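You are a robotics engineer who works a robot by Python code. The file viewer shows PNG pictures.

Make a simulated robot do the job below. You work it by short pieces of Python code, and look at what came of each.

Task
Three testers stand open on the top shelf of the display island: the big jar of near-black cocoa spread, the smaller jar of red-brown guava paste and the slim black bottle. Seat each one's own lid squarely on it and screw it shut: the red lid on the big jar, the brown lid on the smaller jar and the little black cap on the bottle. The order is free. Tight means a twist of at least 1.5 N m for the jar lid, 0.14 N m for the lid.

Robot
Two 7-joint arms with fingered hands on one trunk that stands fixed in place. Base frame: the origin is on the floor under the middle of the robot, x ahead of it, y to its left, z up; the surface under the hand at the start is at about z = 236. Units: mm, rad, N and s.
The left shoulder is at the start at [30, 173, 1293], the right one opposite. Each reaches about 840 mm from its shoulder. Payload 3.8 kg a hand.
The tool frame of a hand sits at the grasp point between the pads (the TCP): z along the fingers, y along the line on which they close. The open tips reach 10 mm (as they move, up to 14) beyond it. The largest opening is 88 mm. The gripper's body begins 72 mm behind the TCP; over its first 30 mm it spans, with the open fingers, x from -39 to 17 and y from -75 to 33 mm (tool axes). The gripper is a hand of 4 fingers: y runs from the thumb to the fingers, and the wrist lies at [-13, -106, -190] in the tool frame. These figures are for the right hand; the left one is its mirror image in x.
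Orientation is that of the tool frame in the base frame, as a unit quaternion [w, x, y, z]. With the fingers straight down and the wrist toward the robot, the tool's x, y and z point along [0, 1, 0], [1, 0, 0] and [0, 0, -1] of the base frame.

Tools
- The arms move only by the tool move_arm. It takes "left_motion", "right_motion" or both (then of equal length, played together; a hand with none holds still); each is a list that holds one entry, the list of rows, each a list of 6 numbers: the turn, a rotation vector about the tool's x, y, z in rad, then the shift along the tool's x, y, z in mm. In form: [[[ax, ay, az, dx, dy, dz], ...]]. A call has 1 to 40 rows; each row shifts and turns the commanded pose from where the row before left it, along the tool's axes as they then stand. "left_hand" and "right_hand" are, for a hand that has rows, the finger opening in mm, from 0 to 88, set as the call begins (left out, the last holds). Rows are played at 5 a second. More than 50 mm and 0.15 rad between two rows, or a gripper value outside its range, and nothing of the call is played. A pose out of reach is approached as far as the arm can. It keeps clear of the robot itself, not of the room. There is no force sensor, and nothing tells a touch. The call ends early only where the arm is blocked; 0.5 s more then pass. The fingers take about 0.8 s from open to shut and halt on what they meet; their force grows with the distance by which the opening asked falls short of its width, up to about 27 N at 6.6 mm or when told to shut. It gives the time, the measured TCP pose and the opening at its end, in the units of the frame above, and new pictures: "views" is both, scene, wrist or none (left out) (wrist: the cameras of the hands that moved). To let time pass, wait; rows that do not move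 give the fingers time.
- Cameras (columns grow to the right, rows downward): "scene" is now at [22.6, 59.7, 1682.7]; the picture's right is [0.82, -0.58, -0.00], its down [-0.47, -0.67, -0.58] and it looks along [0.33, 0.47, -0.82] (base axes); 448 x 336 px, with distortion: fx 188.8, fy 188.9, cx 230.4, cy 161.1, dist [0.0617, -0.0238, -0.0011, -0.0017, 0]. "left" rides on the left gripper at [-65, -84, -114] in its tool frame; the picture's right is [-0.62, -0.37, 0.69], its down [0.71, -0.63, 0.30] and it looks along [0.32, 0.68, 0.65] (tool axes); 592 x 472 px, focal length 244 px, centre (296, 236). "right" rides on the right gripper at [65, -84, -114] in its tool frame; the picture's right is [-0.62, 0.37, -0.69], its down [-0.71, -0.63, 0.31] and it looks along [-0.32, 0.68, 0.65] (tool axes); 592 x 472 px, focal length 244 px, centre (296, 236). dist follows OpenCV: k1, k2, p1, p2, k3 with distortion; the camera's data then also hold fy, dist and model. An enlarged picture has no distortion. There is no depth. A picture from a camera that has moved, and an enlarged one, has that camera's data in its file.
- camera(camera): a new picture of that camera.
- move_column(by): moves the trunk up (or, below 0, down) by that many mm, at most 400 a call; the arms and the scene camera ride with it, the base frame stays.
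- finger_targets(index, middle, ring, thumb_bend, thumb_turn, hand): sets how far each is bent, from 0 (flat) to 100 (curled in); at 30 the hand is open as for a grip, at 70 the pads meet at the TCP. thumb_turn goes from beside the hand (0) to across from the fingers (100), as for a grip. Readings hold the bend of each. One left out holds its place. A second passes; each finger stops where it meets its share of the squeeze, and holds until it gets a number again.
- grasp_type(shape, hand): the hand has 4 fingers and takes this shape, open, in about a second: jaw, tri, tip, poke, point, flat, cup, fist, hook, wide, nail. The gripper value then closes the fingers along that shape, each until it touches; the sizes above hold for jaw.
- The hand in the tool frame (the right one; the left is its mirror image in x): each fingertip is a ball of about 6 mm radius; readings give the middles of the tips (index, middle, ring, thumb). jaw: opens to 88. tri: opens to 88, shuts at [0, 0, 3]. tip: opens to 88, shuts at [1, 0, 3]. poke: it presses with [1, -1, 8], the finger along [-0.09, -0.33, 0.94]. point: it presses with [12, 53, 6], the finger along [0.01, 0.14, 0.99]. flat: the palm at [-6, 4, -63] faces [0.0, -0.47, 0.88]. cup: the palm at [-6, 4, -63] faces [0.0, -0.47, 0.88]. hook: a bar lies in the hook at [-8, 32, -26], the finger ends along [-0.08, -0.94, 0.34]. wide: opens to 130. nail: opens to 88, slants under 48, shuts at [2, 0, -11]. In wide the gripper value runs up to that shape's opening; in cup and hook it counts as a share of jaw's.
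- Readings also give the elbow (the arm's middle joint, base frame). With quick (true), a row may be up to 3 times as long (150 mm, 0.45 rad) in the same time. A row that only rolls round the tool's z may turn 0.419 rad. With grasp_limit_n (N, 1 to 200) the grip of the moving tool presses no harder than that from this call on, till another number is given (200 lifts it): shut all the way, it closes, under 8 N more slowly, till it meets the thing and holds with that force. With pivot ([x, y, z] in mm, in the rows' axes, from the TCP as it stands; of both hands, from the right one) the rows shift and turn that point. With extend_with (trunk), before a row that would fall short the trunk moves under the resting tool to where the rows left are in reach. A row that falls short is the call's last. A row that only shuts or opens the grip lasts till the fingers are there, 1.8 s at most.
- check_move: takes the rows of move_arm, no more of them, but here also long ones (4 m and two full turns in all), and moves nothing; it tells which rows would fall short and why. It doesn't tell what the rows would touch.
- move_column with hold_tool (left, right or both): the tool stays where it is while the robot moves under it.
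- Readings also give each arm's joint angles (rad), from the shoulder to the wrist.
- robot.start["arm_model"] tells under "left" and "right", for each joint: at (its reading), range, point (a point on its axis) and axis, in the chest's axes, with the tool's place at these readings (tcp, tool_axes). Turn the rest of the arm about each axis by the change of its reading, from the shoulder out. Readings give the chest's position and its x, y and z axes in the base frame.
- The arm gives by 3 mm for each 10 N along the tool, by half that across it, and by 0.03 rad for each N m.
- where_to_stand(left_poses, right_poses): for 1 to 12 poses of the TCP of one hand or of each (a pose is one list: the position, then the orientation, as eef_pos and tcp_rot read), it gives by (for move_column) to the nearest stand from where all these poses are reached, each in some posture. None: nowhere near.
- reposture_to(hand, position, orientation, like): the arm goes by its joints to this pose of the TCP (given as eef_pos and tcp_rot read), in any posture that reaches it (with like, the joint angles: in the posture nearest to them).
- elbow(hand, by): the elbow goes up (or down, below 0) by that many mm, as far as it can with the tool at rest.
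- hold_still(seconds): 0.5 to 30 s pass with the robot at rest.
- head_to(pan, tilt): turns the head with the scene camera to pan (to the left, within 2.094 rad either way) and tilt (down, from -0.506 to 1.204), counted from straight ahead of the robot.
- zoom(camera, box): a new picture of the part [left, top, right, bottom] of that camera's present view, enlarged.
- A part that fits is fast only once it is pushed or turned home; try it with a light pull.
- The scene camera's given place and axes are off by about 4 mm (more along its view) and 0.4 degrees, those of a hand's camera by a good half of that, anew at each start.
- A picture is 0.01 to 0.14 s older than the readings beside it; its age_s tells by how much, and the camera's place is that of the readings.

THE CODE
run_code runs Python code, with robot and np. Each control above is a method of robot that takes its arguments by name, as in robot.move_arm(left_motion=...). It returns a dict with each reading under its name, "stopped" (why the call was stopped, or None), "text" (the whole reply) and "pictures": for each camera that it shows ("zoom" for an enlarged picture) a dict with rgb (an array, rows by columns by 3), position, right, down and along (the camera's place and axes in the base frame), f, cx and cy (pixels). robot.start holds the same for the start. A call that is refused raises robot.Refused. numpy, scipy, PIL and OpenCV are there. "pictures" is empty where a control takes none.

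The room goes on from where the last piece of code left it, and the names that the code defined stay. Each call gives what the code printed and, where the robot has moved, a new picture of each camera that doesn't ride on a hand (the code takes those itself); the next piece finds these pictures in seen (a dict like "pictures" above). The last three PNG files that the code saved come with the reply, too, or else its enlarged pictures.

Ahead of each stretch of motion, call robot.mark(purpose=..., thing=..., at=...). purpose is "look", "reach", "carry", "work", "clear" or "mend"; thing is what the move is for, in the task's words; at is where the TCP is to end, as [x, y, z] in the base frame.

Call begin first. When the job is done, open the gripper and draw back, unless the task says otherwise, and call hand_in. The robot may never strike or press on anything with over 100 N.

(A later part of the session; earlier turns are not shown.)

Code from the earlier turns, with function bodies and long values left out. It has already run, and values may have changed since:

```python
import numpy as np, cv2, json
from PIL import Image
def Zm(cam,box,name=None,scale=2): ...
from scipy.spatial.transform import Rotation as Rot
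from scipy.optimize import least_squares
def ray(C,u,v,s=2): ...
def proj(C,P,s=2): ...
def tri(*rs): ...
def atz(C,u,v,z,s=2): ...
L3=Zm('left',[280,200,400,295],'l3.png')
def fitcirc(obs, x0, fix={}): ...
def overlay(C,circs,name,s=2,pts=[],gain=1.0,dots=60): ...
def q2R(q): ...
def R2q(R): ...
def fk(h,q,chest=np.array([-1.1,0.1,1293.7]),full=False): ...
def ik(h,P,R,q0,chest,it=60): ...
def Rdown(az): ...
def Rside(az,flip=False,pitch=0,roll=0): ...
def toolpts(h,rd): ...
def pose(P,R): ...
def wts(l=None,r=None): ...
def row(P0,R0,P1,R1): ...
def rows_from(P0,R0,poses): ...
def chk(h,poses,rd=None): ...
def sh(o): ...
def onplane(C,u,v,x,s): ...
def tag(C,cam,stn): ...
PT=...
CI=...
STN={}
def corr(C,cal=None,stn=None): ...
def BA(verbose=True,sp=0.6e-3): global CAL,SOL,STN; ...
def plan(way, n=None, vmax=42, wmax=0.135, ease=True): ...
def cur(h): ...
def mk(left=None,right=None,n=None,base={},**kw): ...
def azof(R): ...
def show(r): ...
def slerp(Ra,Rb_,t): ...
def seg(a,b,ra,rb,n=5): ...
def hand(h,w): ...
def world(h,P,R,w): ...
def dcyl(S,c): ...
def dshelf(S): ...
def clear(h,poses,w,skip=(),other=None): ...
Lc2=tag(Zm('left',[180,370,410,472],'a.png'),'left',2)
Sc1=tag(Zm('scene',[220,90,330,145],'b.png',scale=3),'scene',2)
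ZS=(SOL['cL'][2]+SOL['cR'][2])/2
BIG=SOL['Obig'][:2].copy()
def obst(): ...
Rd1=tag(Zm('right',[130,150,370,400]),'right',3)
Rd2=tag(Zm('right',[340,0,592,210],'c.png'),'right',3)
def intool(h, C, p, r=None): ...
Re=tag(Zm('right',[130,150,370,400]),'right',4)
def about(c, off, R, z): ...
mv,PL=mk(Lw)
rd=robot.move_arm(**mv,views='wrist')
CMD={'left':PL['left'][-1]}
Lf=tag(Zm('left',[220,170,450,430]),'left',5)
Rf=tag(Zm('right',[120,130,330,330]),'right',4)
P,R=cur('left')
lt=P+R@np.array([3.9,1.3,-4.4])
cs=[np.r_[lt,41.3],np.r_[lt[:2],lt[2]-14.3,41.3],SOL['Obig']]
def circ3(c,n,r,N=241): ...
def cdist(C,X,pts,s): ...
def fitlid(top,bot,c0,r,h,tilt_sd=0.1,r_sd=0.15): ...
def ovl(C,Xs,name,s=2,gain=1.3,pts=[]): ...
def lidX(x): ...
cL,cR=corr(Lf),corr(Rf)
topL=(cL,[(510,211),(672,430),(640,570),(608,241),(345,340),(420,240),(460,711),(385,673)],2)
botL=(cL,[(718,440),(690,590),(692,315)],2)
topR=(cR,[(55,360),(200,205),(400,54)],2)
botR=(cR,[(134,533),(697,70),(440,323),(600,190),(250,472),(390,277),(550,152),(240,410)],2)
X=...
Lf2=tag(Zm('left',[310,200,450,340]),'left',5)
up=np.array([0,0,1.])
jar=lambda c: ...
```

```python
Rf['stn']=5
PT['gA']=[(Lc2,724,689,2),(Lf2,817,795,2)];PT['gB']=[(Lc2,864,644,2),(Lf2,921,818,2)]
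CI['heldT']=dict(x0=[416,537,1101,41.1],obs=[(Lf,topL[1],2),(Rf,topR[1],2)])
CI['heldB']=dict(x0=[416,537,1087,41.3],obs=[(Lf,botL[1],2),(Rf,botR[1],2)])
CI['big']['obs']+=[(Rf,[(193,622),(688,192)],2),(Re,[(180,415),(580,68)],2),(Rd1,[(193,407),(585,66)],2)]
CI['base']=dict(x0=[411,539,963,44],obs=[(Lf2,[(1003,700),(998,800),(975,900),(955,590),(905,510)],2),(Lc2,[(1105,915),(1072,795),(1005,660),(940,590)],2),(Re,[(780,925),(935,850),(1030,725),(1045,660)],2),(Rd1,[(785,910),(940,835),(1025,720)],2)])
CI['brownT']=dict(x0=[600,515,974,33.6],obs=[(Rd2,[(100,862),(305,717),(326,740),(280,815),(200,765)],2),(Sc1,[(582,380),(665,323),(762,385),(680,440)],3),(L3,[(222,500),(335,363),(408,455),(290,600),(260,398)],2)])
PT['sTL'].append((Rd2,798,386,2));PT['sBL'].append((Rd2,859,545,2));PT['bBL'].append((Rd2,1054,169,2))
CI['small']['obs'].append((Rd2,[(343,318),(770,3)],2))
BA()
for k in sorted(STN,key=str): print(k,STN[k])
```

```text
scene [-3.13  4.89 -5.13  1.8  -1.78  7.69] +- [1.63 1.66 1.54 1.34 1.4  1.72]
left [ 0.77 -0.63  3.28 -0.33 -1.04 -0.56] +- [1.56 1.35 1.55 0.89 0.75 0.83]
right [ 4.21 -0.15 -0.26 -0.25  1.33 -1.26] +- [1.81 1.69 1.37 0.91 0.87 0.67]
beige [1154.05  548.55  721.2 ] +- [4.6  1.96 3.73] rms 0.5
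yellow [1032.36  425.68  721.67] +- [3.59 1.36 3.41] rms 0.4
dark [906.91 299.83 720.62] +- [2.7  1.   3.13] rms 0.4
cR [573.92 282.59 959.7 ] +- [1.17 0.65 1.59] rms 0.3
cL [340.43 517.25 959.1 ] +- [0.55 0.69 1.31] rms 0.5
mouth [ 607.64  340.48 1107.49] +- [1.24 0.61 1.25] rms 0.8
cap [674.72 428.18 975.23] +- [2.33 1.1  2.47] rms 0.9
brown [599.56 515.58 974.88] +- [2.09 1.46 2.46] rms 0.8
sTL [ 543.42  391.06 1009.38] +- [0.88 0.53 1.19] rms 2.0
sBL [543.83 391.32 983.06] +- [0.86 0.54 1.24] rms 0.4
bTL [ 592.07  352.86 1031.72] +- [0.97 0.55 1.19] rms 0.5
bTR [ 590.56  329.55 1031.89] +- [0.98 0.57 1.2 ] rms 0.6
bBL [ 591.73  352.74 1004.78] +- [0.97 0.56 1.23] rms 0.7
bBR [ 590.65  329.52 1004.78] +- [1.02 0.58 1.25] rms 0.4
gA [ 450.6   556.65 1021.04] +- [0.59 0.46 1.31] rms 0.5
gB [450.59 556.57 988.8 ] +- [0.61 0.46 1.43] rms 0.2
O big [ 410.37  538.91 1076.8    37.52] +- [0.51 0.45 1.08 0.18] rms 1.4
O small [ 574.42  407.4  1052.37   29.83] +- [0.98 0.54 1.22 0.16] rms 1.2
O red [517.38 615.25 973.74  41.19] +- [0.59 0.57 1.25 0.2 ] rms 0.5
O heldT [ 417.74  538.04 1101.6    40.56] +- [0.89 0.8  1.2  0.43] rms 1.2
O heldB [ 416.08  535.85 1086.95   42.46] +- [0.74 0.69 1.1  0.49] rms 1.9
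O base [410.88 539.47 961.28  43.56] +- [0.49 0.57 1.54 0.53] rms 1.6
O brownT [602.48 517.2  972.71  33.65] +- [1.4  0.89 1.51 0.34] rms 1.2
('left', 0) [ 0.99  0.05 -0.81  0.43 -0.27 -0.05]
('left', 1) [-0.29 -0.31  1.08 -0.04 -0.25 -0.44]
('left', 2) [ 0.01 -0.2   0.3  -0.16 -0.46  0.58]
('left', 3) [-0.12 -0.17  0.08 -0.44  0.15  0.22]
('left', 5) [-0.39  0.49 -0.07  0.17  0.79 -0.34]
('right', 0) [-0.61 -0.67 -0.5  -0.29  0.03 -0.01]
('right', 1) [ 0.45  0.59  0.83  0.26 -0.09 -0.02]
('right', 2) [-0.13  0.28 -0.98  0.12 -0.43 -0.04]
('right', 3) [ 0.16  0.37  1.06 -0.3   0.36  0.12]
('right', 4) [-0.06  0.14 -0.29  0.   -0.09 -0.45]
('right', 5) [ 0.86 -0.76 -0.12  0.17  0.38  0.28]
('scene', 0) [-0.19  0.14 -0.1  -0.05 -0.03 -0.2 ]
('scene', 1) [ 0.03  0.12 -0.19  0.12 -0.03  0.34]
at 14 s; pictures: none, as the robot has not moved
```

```python
def shift(h,ds,**kw):
    # base-frame shifts, one per row, orientation unchanged
    R=CMD[h][1];CMD[h]=(CMD[h][0]+np.sum(ds,0),R)
    return robot.move_arm(**{h+'_motion':[[[0,0,0]+list(map(float,R.T@np.array(d,float))) for d in ds]]},**kw)
robot.mark(purpose='carry',thing='red lid',at=[408,545,1079])
rd=shift('left',[(-4,2,-4),(-2,1,-4.5)]);show(rd);print(CMD['left'][0])
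Lg=tag(Zm('left',[310,200,450,340]),'left',6);Rg=tag(Zm('right',[120,130,330,330]),'right',6)
BIG=np.array([410.5,539.0])
lx=np.r_[BIG,1093.0,0,0,41.3,14.0]
ovl(corr(Lg),jar(BIG)+lidX(lx),'a.png');ovl(corr(Rg),jar(BIG)[:1]+lidX(lx),'b.png')
```

```text
t 15.0 stopped None chest [0.4, -0.3, 1163.1]
left [ 408.8  546.9 1086.5] yaz 170.3 z [-0.003, -0.005, -1.0] w 75.8 bend [37.0, 35.0, 36.0, 35.0, 98.0] q [0.639, 0.834, 0.278, 0.761, -0.888, 1.955, 2.503] elb [246.4, 378.9, 1293.3]
right [ 411.6  527.1 1013.4] yaz -0.1 z [0.001, 1.0, 0.009] w 76.4 bend [37.0, 37.0, 38.0, 33.0, 98.0] q [-1.108, 1.806, -0.278, 0.747, 0.298, -0.675, 1.463] elb [174.1, 114.0, 1152.6]
["left joints allow a turn about the tool's z of: [2.269, -0.175]"]
[ 407.14  545.39 1086.5 ]
at 15 s; pictures: scene, a.png, b.png
```

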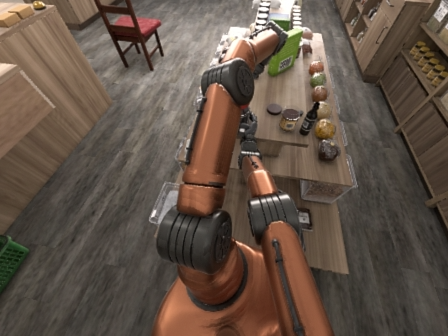

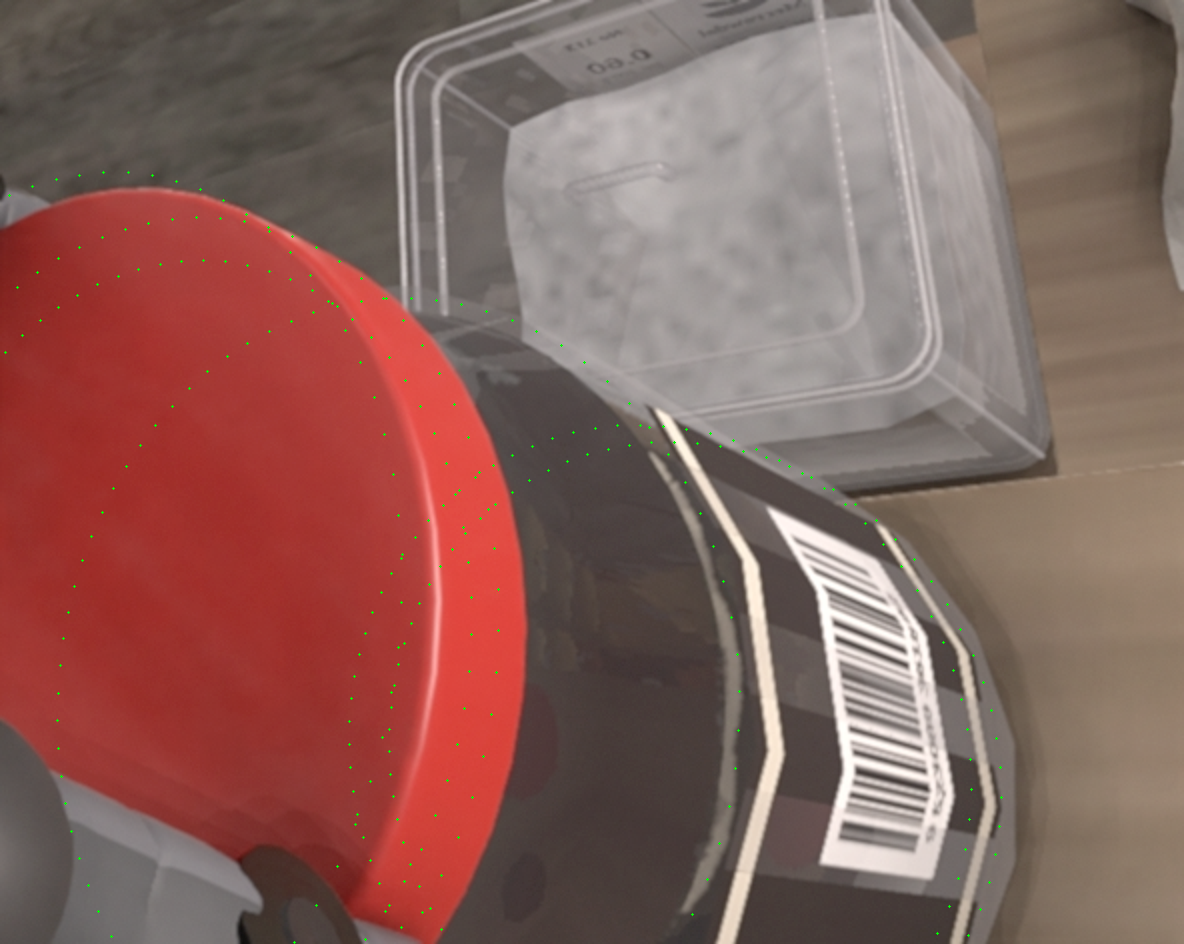

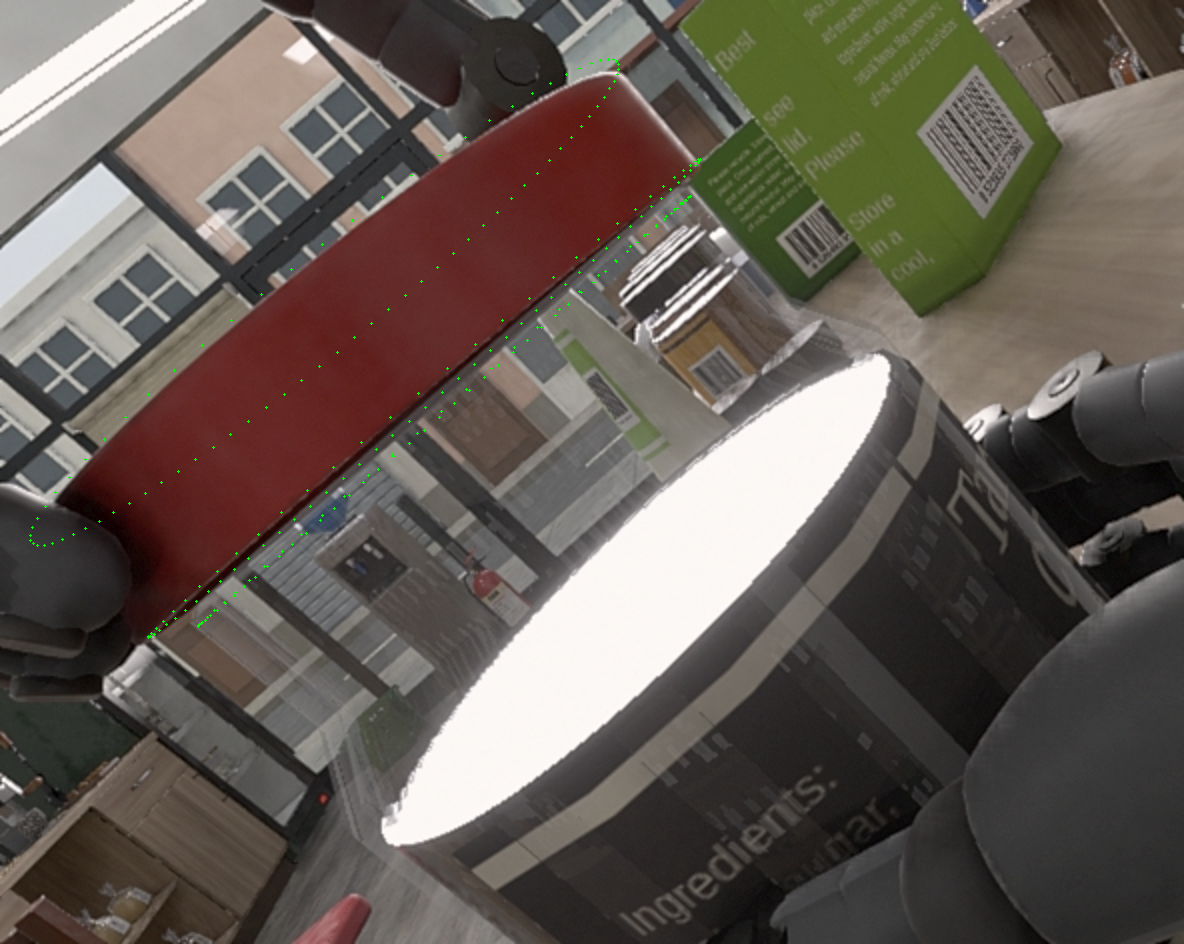

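```python
PT['gA'].append((Lg,820,863,2));PT['gB'].append((Lg,934,879,2))
PT['gC']=[(Lf2,767,464,2),(Lg,766,506,2),(Lc2,583,573,2)]
PT.pop('gC')
CI['base']['obs'].append((Lg,[(1014,745),(1012,860),(972,630),(905,535)],2))
CI['big']['obs'].append((Rg,[(193,622),(688,192)],2))
BA(False);print(SOL['Obig'],SOL['Obase'],SOL['gA'],SOL['gB'],STN[('left',6)],STN[('right',6)])
cL,cR=corr(Lg),corr(Rg)
tL=(cL,[(140,188),(30,212),(300,250),(400,390),(438,600),(425,730),(380,860)],2);bL=(cL,[(527,630),(470,395),(495,820),(440,935),(400,295)],2)
tR=(cR,[(60,495),(210,345),(420,182),(560,90),(612,72)],2);bR=(cR,[(140,645),(699,164),(400,420),(560,283),(240,562)],2)
x,f=fitlid([tL,tR],[bL,bR],lx[:3],41.3,14.0,tilt_sd=.03);print(np.round(x,3).tolist(),f)
P,R=cur('left');print(R.T@(x[:3]-P))
```

```text
[ 410.53  539.03 1076.82   37.54] [410.95 539.5  961.45  43.63] [ 451.67  556.62 1022.24] [451.73 556.61 990.21] [ 0.22 -0.39  0.07 -0.79 -0.51  0.63] [-0.06  0.06 -0.11  0.08  0.22  0.14]
[409.956, 539.065, 1090.826, 0.022, 0.023, 41.364, 13.965] [-1.  -2.1 -0.6  0.5  0.5  1.2 -0.   1.7  0.7 -1.2  0.5  0.4 -0.2  0.1 -0.9 -1.   3.5  5.9  4.7 -1.4 -0.7 -1.2  0.7  0.8  0.4 -0.1]
[ 7.55 -2.45 -4.29]
at 15 s; pictures: none, as the robot has not moved
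```

```python
rd=shift('left',[(0.3,0,-4),(0,0,-4),(0,0,-3.5)]);show(rd);print(CMD['left'][0],rd['left_fingertips'])
Rh=tag(Zm('right',[120,130,330,330]),'right',7)
lx=np.r_[BIG,1081.0,0,0,41.3,14.0]
ovl(corr(Rh),jar(BIG)[:1]+lidX(lx),'b.png')
```

```text
t 15.9 stopped None chest [0.2, -0.2, 1163.1]
left [ 408.1  546.6 1077.1] yaz 170.3 z [-0.0, -0.006, -1.0] w 75.3 bend [37.0, 35.0, 37.0, 35.0, 97.0] q [0.646, 0.84, 0.276, 0.782, -0.883, 1.929, 2.519] elb [246.2, 378.4, 1288.6]
right [ 411.1  527.4 1013.5] yaz 0.1 z [-0.001, 1.0, 0.009] w 76.3 bend [37.0, 37.0, 38.0, 33.0, 98.0] q [-1.108, 1.806, -0.278, 0.747, 0.298, -0.675, 1.463] elb [174.1, 114.0, 1152.6]
["left joints allow a turn about the tool's z of: [2.269, -0.175]"]
[ 407.44  545.39 1075.  ] [[-5.2, 42.6, 3.9], [9.3, 43.3, 3.2], [23.2, 43.1, 1.2], [-0.9, -45.7, 1.7]]
at 16 s; pictures: scene, b.png
```

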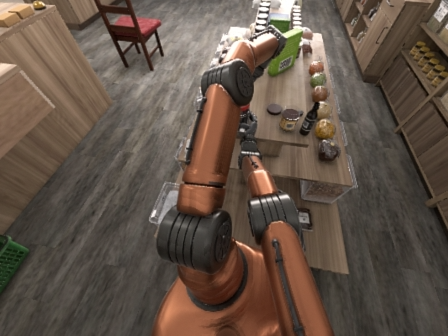

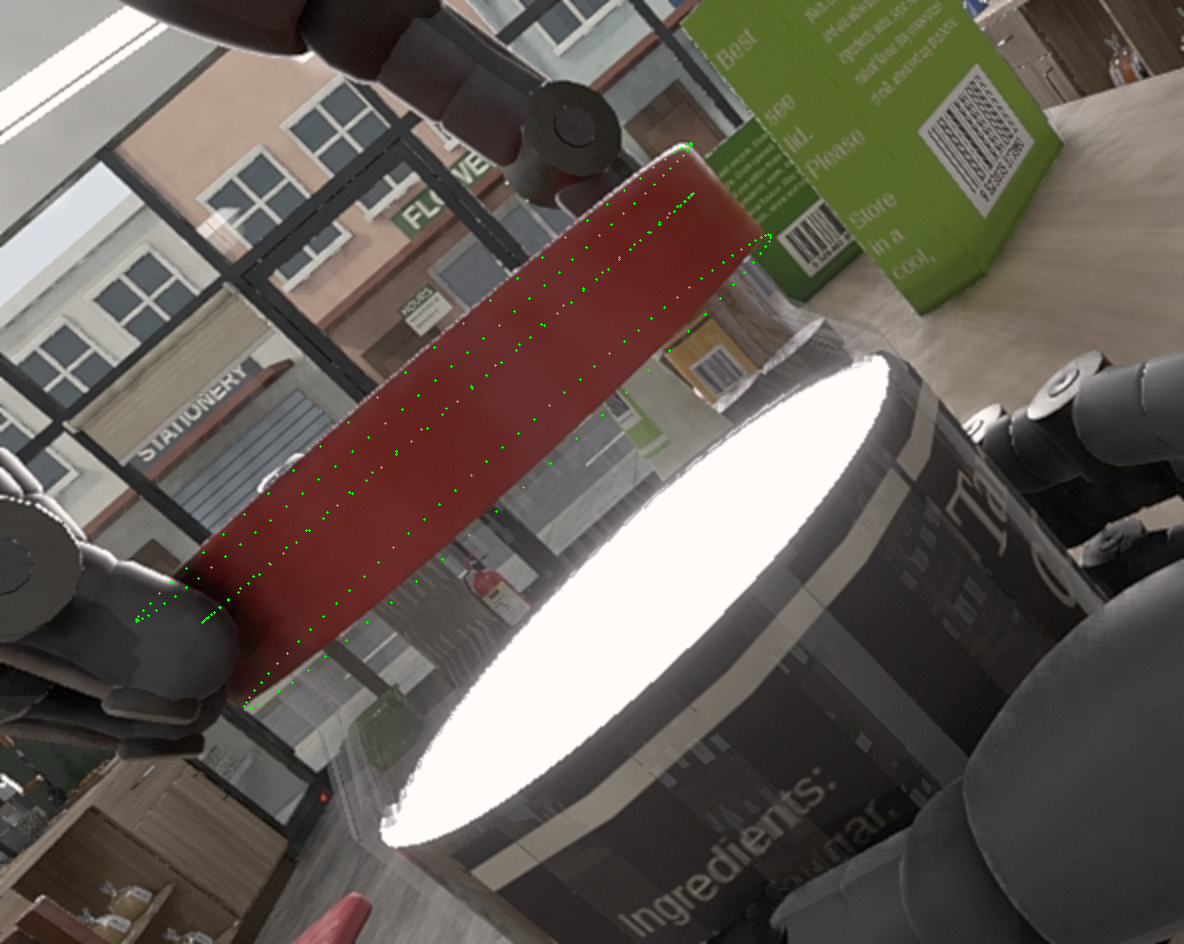

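```python
def turn(deg,piv,dz=0,step=0.14,dxy=(0,0),**kw):
    # clockwise (seen from above) turn of the left hand about the vertical through tool point piv
    n=int(np.ceil(abs(np.radians(deg))/step));P0,R0=CMD['left'];c=P0+R0@np.array([*piv,0][:3]);pv=np.array([*piv,0][:3],float)
    poses=[]
    for i in range(1,n+1):
        Ri=Rot.from_euler('z',-deg*i/n,degrees=True).as_matrix()@R0
        poses.append((c+np.array([dxy[0],dxy[1],dz])*i/n-Ri@pv,Ri))
    rows=rows_from(P0,R0,poses)
    CMD['left']=poses[-1]
    return robot.move_arm(left_motion=[rows],**kw)
def dev(r=None):
    r=r or rd;P,R=toolpts('left',r);Pc,Rc_=CMD['left'];Pf,Rf_=fk('left',r['left_joint angles'],np.array(r['chest position']))
    print('left meas-cmd',P-Pc,'rot(mrad)',1000*Rot.from_matrix(R@Rc_.T).as_rotvec(),'| fk-cmd',Pf-Pc,1000*Rot.from_matrix(Rf_@Rc_.T).as_rotvec())
    if 'right' in CMD:
        P,R=toolpts('right',r);Pc,Rc_=CMD['right'];print('right meas-ref',P-Pc,'rot(mrad)',1000*Rot.from_matrix(R@Rc_.T).as_rotvec())
CMD['right']=cur('right');dev()
PIV=(6,-2.7)
robot.mark(purpose='work',thing='red lid',at=[412,533,1075])
rd=turn(130,PIV,dz=-2.0,left_hand=0,grasp_limit_n=200);show(rd);dev();print(rd['left_fingertips'])
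Ri=tag(Zm('right',[120,130,330,330]),'right',8);Li=tag(Zm('left',[220,170,450,430],'a.png'),'left',8)
ovl(corr(Ri),jar(BIG)[:1]+lidX(lx),'b.png')
```

```text
left meas-cmd [0.66 1.21 2.1 ] rot(mrad) [-5.63  0.49  4.73] | fk-cmd [1.3  0.93 2.  ] [-4.87 -0.64  5.84]
right meas-ref [0. 0. 0.] rot(mrad) [0. 0. 0.]
t 19.9 stopped None chest [0.3, -0.9, 1163.1]
left [ 415.1  541.6 1076.9] yaz 42.7 z [0.005, -0.004, -1.0] w 75.3 bend [36.0, 35.0, 38.0, 37.0, 95.0] q [1.066, 0.255, 0.433, 1.81, -1.059, 0.374, 0.829] elb [98.2, 365.2, 1416.6]
right [ 412.8  522.6 1012.9] yaz -2.2 z [0.039, 0.999, 0.009] w 76.3 bend [38.0, 38.0, 40.0, 33.0, 99.0] q [-1.121, 1.799, -0.274, 0.771, 0.368, -0.695, 1.41] elb [174.5, 118.7, 1157.0]
["left joints allow a turn about the tool's z of: [0.0, -2.443]"]
left meas-cmd [0.12 5.45 3.9 ] rot(mrad) [-4.35 -4.59 47.39] | fk-cmd [0.52 3.14 2.92] [-4.85 -2.14 46.9 ]
right meas-ref [ 1.7 -4.8 -0.6] rot(mrad) [ -0.01  -1.82 -40.02]
[[-2.4, 42.8, 2.9], [11.4, 45.2, 3.1], [23.7, 40.9, -0.6], [-6.9, -43.2, 3.1]]
at 20 s; pictures: scene, a.png, b.png
```

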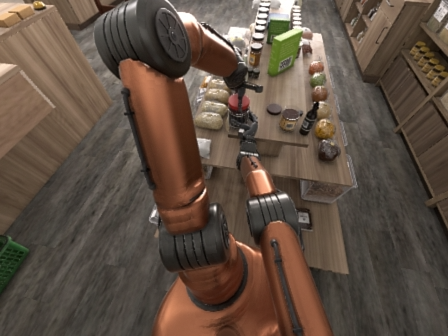

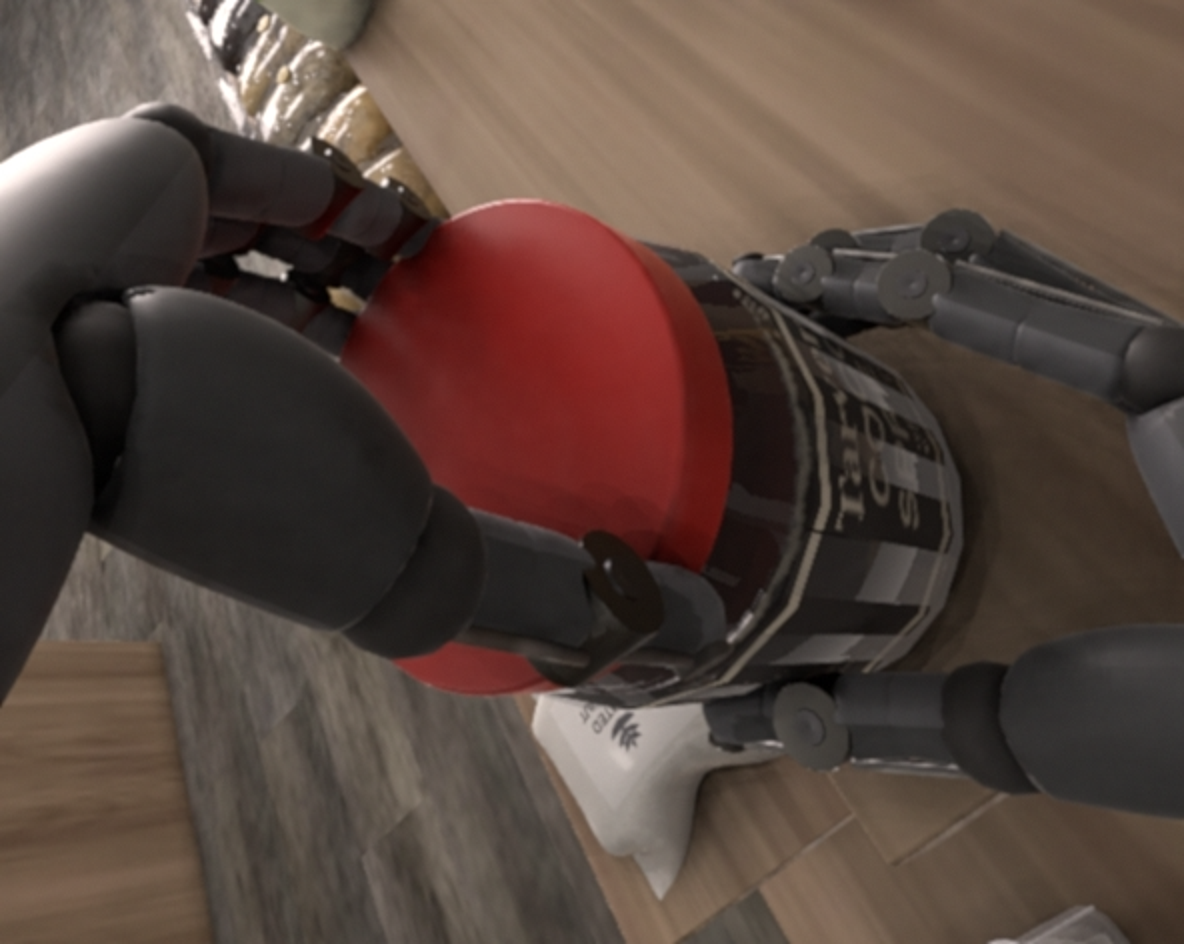

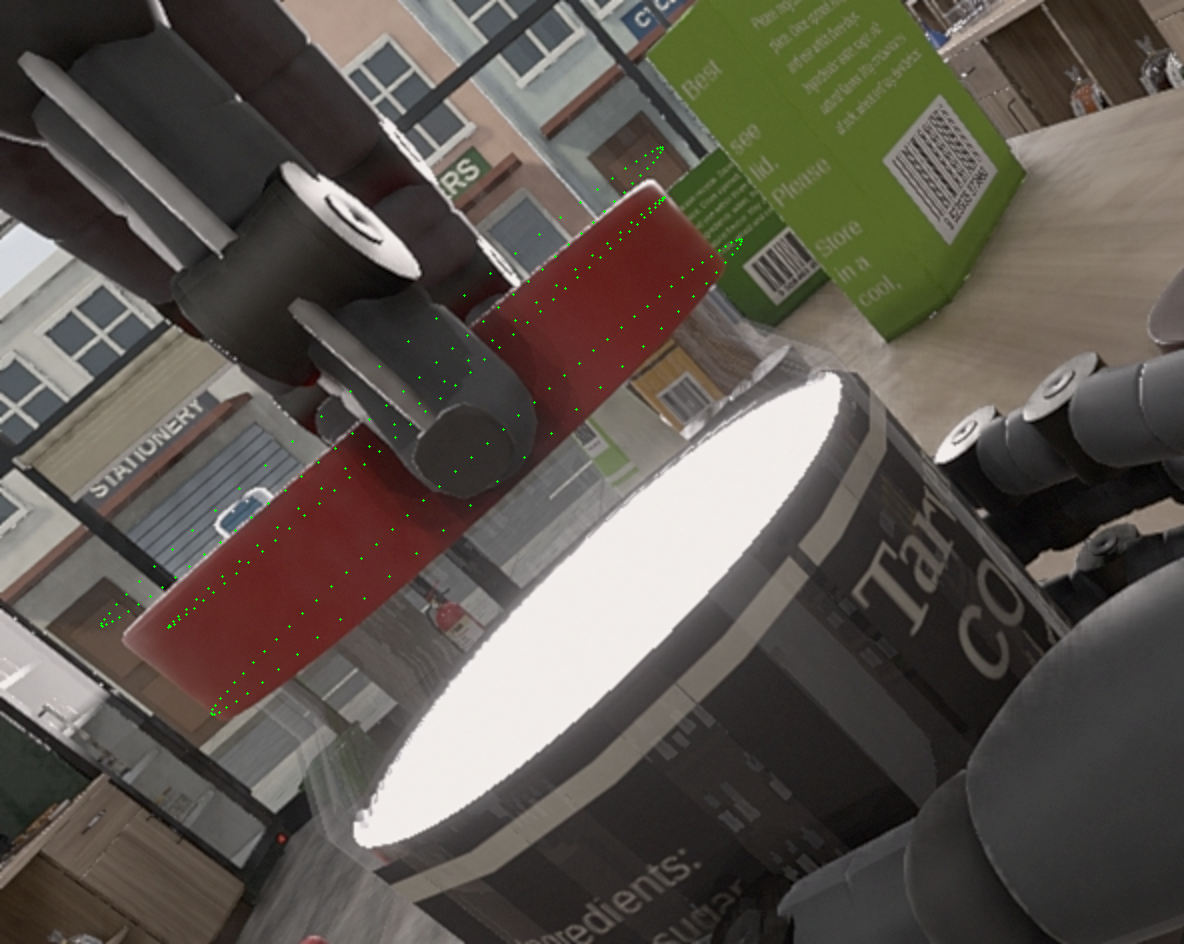

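```python
def oncyl(C,u,v,c,r,s=2):
    o,d=ray(C,u,v,s);a=d[:2]@d[:2];b=2*d[:2]@(o[:2]-c);cc=(o[:2]-c)@(o[:2]-c)-r*r
    t=(-b-np.sqrt(b*b-4*a*cc))/(2*a);p=o+t*d
    return np.round(p,1),round(float(np.degrees(np.arctan2(p[1]-c[1],p[0]-c[0]))),1)
x,f=fitlid([(corr(Ri),[(124,637),(652,180),(250,522),(540,270)],2)],[(corr(Ri),[(222,720),(724,268),(400,595),(600,410)],2)],[410,539,1078],41.3,14.0,tilt_sd=.03);print(np.round(x,3).tolist(),f)
print('before',oncyl(corr(Rh),905,476,BIG,43),oncyl(corr(Rh),470,875,BIG,43),'after',oncyl(corr(Ri),805,563,x[:2],43))
print(rd['right_fingertips'],rd['right_bend'])
Rj=tag(Zm('right',[200,200,400,400],'a.png'),'right',8)
Sj=tag(Zm('scene',[212,88,282,148],'b.png'),'scene',8)
```

```text
[411.204, 544.066, 1078.813, -0.007, -0.002, 41.307, 13.743] [-0.1  0.7 -0.5 -0.   0.3 -0.9  0.  -0.5 -0.2 -0.1  0.  -0.5]
before (array([ 415.4,  496.3, 1039.5]), -83.5) (array([ 367.6,  536.3, 1040. ]), -176.4) after (array([ 403.2,  501.8, 1038.7]), -100.7)
[[4.8, 40.9, 4.3], [-8.9, 40.8, 3.5], [-23.0, 39.6, 0.6], [-0.8, -44.2, 3.4]] [38.0, 38.0, 40.0, 33.0, 99.0]
at 20 s; pictures: a.png, b.png
```

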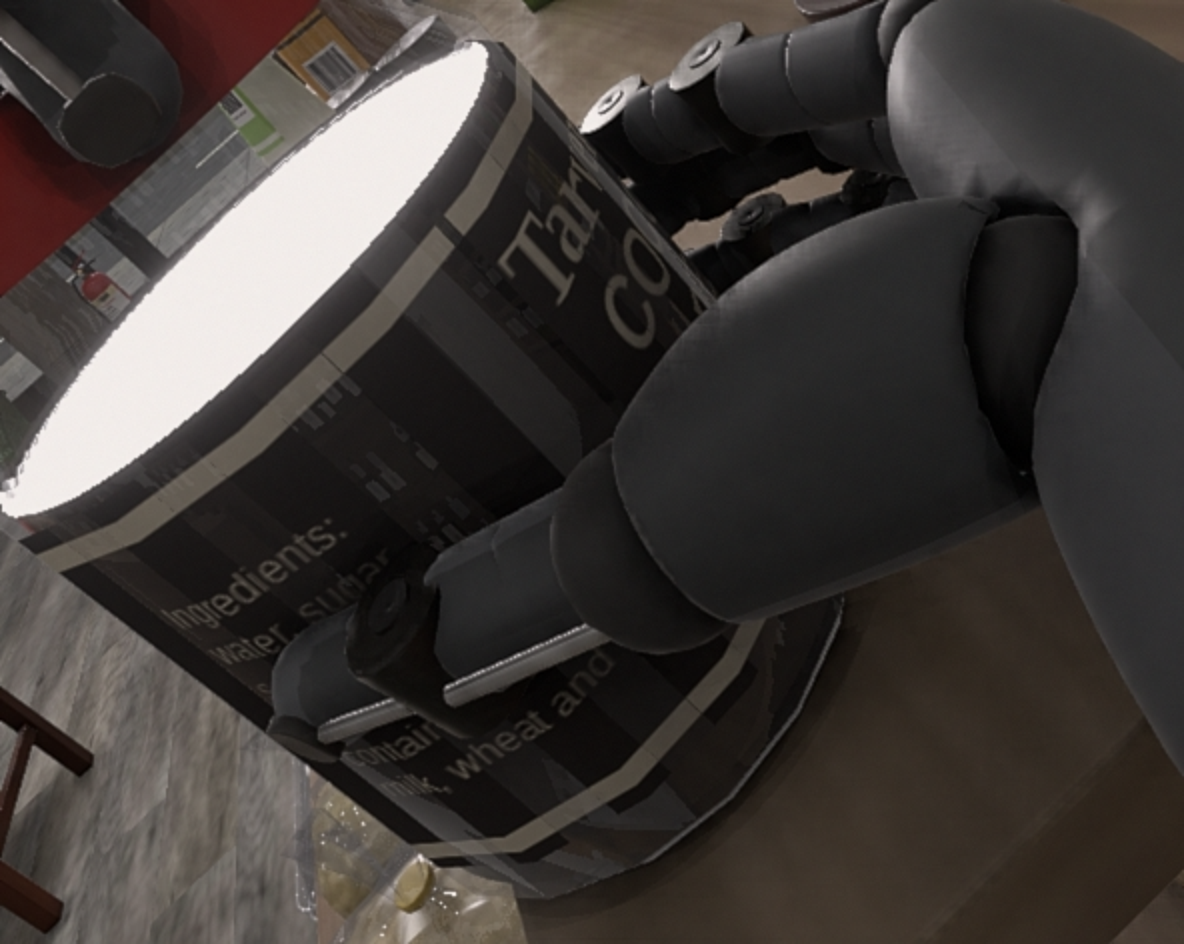

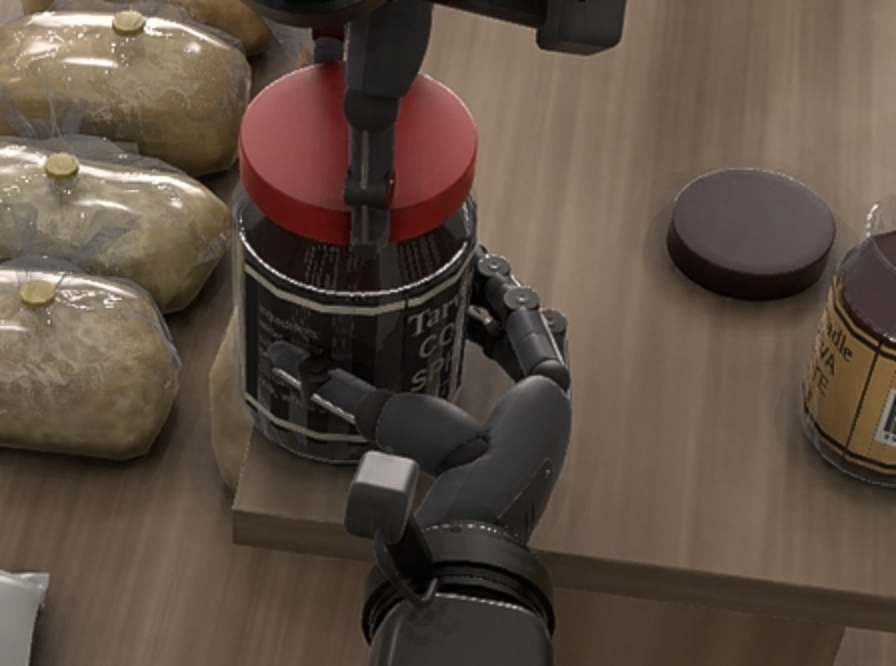

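```python
def turnrows(deg,piv,dz=0,n=None,step=0.14,dxy=(0,0)):
    n=n or int(np.ceil(abs(np.radians(deg))/step));P0,R0=CMD['left'];pv=np.array([*piv,0][:3],float);c=P0+R0@pv
    poses=[]
    for i in range(1,n+1):
        Ri=Rot.from_euler('z',-deg*i/n,degrees=True).as_matrix()@R0
        poses.append((c+np.array([dxy[0],dxy[1],dz])*i/n-Ri@pv,Ri))
    CMD['left']=poses[-1]
    return rows_from(P0,R0,poses)
lr=turnrows(8,PIV,dz=-3.5,n=4,dxy=(0,-1.5))
rr=[[0,0,0,0,0,1.6]]*4
CMD['right']=(CMD['right'][0]+CMD['right'][1][:,2]*6.4,CMD['right'][1])
rd=robot.move_arm(left_motion=[lr],right_motion=[rr]);show(rd);dev();print(rd['left_fingertips'],rd['right_fingertips'])
Rk=tag(Zm('right',[120,130,330,330]),'right',9);Lk=tag(Zm('left',[220,170,450,430],'a.png'),'left',9)
ovl(corr(Rk),lidX(x),'b.png')
```

```text
t 21.1 stopped None chest [0.1, -1.1, 1163.1]
left [ 418.1  538.4 1076.6] yaz 34.6 z [0.007, -0.004, -1.0] w 75.3 bend [39.0, 33.0, 34.0, 36.0, 100.0] q [1.196, 0.269, 0.553, 1.801, -0.885, 0.326, 0.517] elb [89.7, 372.4, 1413.7]
right [ 413.3  528.9 1012.6] yaz -1.7 z [0.03, 1.0, 0.01] w 75.6 bend [38.0, 39.0, 41.0, 33.0, 99.0] q [-1.114, 1.829, -0.271, 0.7, 0.375, -0.658, 1.389] elb [169.4, 118.3, 1146.9]
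["left joints allow a turn about the tool's z of: [2.094, -2.618]", "right joints allow a turn about the tool's z of: [1.222, -0.349]"]
left meas-cmd [3.57 4.54 7.1 ] rot(mrad) [-3.88 -7.   44.73] | fk-cmd [2.05 3.28 5.82] [-3.17 -7.13 46.29]
right meas-ref [ 2.21 -4.9  -0.96] rot(mrad) [  0.99  -4.86 -31.02]
[[-7.7, 39.5, 4.0], [6.3, 46.3, 3.1], [24.9, 46.1, -0.9], [0.6, -39.8, 2.7]] [[4.1, 40.0, 4.2], [-9.3, 40.5, 3.2], [-22.6, 38.3, 0.0], [-1.5, -45.9, 3.1]]
at 21 s; pictures: scene, a.png, b.png
```

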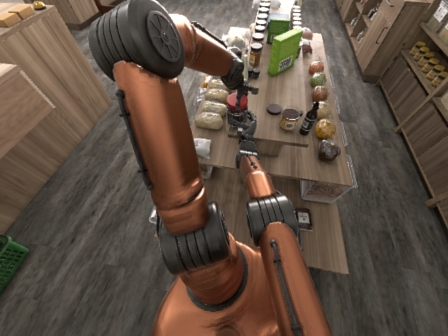

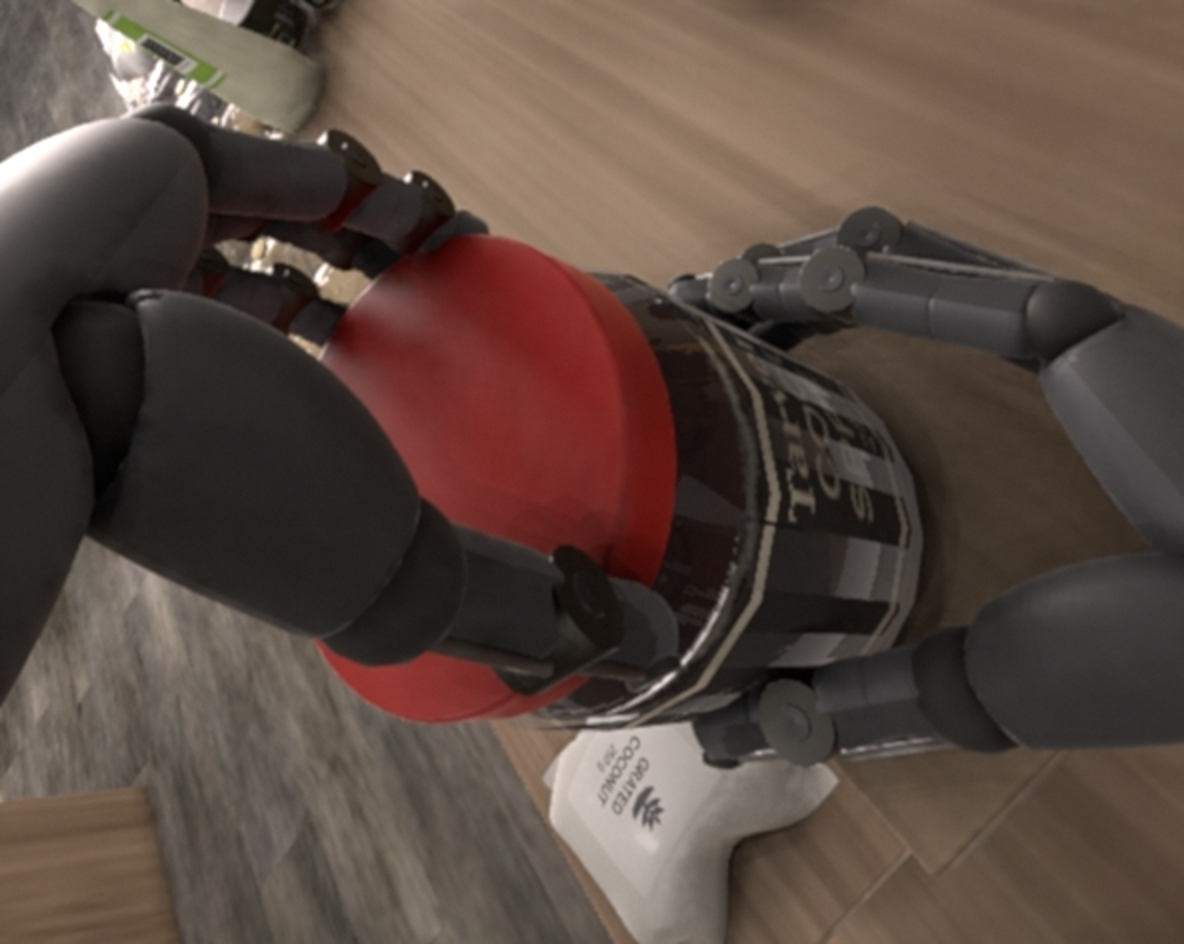

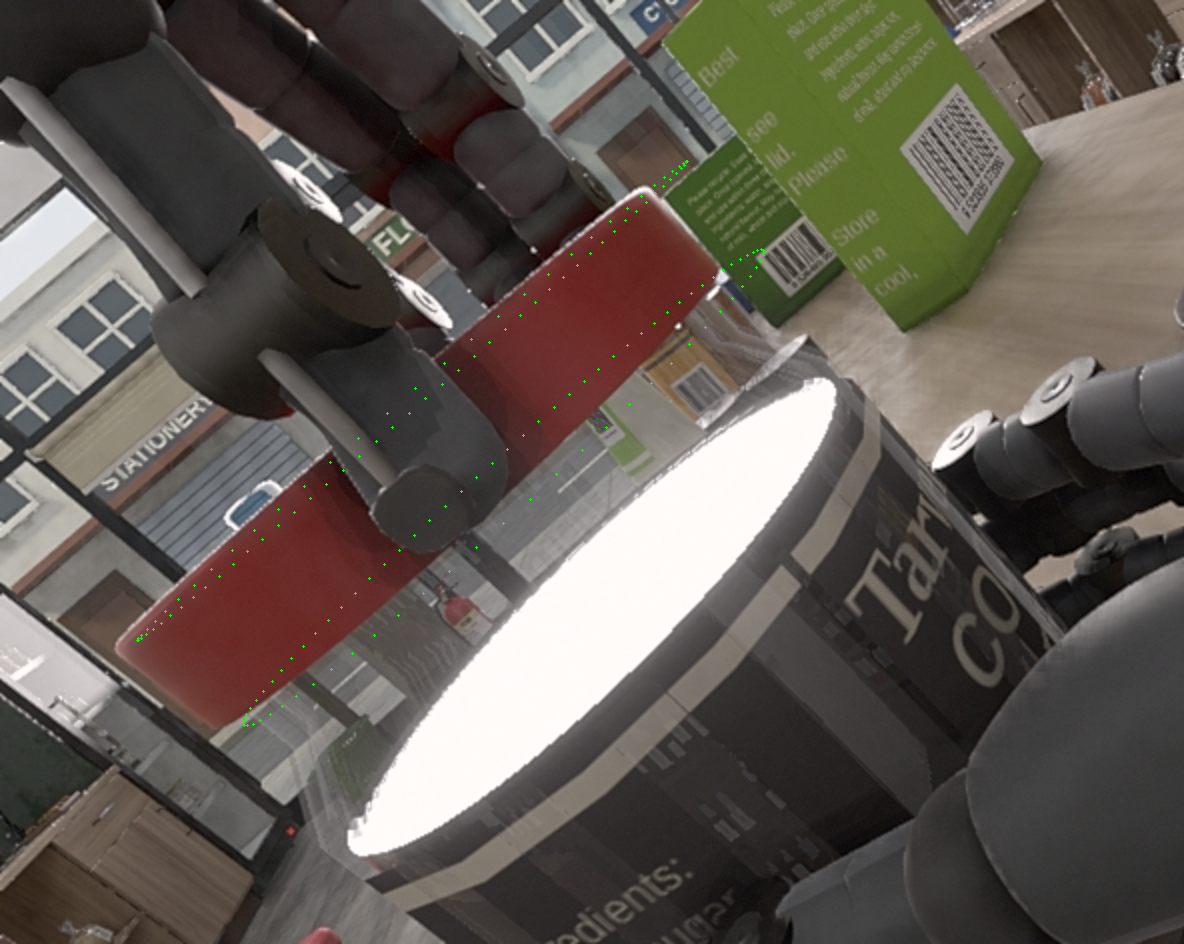

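```python
x,f=fitlid([(corr(Rk),[(115,652),(645,187),(250,520),(540,268)],2)],[(corr(Rk),[(218,730),(724,272),(370,612),(600,395)],2)],[410,549,1078],41.3,13.8,tilt_sd=.03);print(np.round(x,3).tolist(),f)
print(oncyl(corr(Rk),789,562,x[:2],43))
P,R=cur('right');print('jar in right tool',R.T@(x[:3]-P));P,R=cur('left');print('lid in left tool',R.T@(x[:3]-P))
x2,f=fitlid([(corr(Lk),[(480,235),(560,275),(612,380),(622,470),(605,550),(440,722),(360,695),(318,645),(340,325),(400,262)],2)],[(corr(Lk),[(676,460),(640,330),(660,575),(540,708)],2)],x[:3],41.3,13.8,tilt_sd=.02);print(np.round(x2,3).tolist(),f,R.T@(x2[:3]-P))
```

```text
[410.349, 550.066, 1079.071, 0.002, 0.019, 41.311, 13.157] [ 0.5  0.2 -0.4 -0.5 -0.3  0.4  0.  -1.7  0.1  0.6  0.1 -1.3]
(array([ 402. ,  507.9, 1041.2]), -101.1)
jar in right tool [66.27 -3.33 21.74]
lid in left tool [13.99  0.24 -2.57]
[410.622, 552.886, 1079.383, -0.013, 0.01, 41.287, 14.43] [ 0.7 -0.6 -1.   0.8 -0.6  0.2 -0.2  0.3 -0.1 -0.2  0.3  0.   1.4 -0.7 -0.6  0.5 -0.1  1.3] [16.15  2.07 -2.89]
at 21 s; pictures: none, as the robot has not moved
```

```python
def go(L=None,Rr=None,**kw):
    mv={}
    if L: mv['left_motion']=[rows_from(*CMD['left'],L)];CMD['left']=L[-1]
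    if Rr: mv['right_motion']=[rows_from(*CMD['right'],Rr)];CMD['right']=Rr[-1]
    return robot.move_arm(**mv,**kw)
c0=np.array([410.4,550.5]);c1=np.array([413.,536.])
LA=[];RA=[]
Pr0,Rr0=CMD['right']
for az,t,tr in ((37,0,.25),(44,.25,.5),(52,.65,.8),(60,1,1)):
    o=np.array([15,1])*(1-t*.6)+np.array([5.5,-1])*t*.6
    LA.append((about(c0+(c1-c0)*t,o,Rdown(az),1075.5),Rdown(az)))
    RA.append((Pr0+np.array([4,-19.5,0])*tr,Rr0))
robot.mark(purpose='mend',thing='big jar',at=RA[-1][0].tolist())
rd=go(LA,RA,left_hand=104);show(rd);dev()
Rl_=tag(Zm('right',[120,130,330,330]),'right',10);Ll=tag(Zm('left',[220,170,450,430]),'left',10)
lx=np.r_[c1,1078.8,0,0,41.3,13.8]
ovl(corr(Ll),lidX(lx),'a.png');ovl(corr(Rl_),lidX(lx),'b.png')
```

```text
t 22.8 stopped None chest [1.1, 1.2, 1163.2]
left [ 422.3  533.6 1076. ] yaz 60.0 z [-0.005, -0.009, -1.0] w 105.8 bend [25.0, 25.0, 24.0, 0.0, 100.0] q [0.892, 0.278, 0.356, 1.801, -1.285, 0.604, 1.344] elb [114.4, 356.1, 1418.1]
right [ 414.8  516.8 1012.9] yaz -0.0 z [-0.0, 1.0, 0.01] w 69.6 bend [42.0, 43.0, 44.0, 36.0, 99.0] q [-1.105, 1.761, -0.274, 0.846, 0.257, -0.726, 1.499] elb [175.8, 114.7, 1168.5]
["left joints allow a turn about the tool's z of: [0.349, -2.094]", "right joints allow a turn about the tool's z of: [1.571, -0.524]"]
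left meas-cmd [1.15 2.08 0.5 ] rot(mrad) [-9.14  4.52 -0.31] | fk-cmd [1.68 1.76 1.49] [-8.4   4.05 -1.12]
right meas-ref [-0.29  2.5  -0.66] rot(mrad) [ 1.01 -2.99 -1.01]
at 23 s; pictures: scene, a.png, b.png
```

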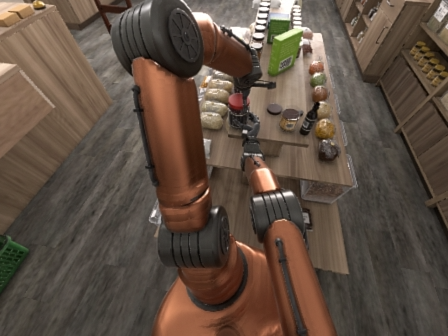

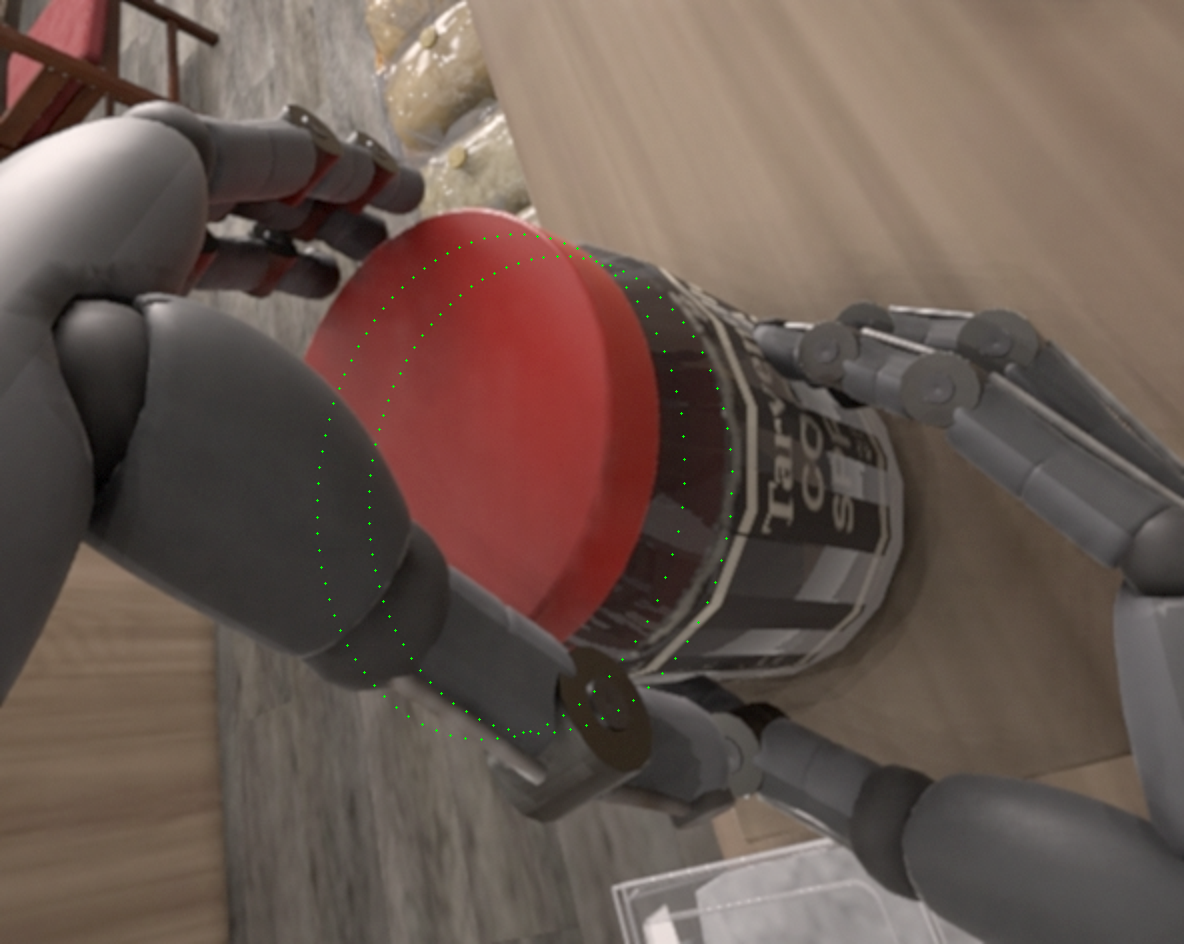

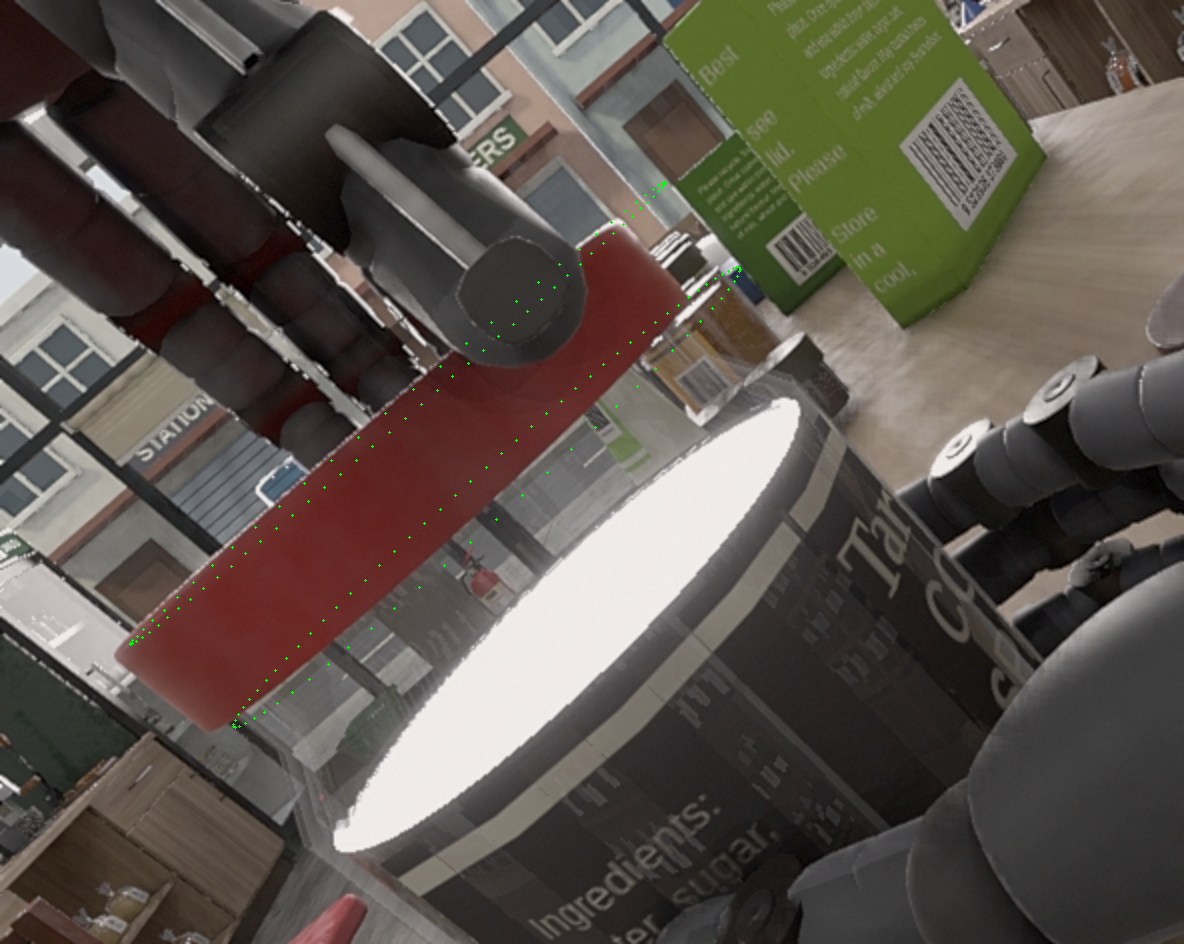

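```python
x,f=fitlid([(corr(Rl_),[(115,655),(620,219),(230,543),(400,392)],2)],[(corr(Rl_),[(212,733),(692,303),(370,612),(560,418)],2)],[412,545,1078],41.3,13.8,tilt_sd=.03);print(np.round(x,3).tolist(),f)
print(oncyl(corr(Rl_),795,527,x[:2],43))
P,R=cur('right');print('jar in right tool',R.T@(x[:3]-P));P,R=cur('left');print('lid in left tool',R.T@(x[:3]-P))
x2,f=fitlid([(corr(Ll),[(470,208),(545,238),(595,310),(610,410),(590,515),(535,610),(310,352),(380,245)],2)],[(corr(Ll),[(659,420),(640,315),(635,545),(575,632)],2)],x[:3],41.3,13.8,tilt_sd=.02);print(np.round(x2,3).tolist(),f,R.T@(x2[:3]-P))
print(rd['right_fingertips'])
```

```text
[411.711, 540.739, 1078.075, 0.023, 0.025, 41.31, 13.348] [-0.1  0.5 -0.9  0.2  1.2  0.2  0.  -1.5  0.8  0.8  0.1 -0.9]
(array([ 411.3,  497.7, 1041.3]), -90.6)
jar in right tool [64.94 -2.96 24.59]
lid in left tool [12.74  0.86 -2.09]
[415.633, 549.685, 1079.72, -0.003, 0.007, 41.296, 13.941] [-0.1 -1.3  0.2  0.4 -0.1 -0.6 -0.4  0.7 -0.6  1.1 -0.   0.6 -0.1  0.4 -0.   0.3] [13.82 10.55 -3.84]
[[4.3, 35.7, 4.3], [-9.4, 35.7, 2.6], [-22.9, 34.8, 0.0], [-0.9, -37.5, 4.2]]
at 23 s; pictures: none, as the robot has not moved
```

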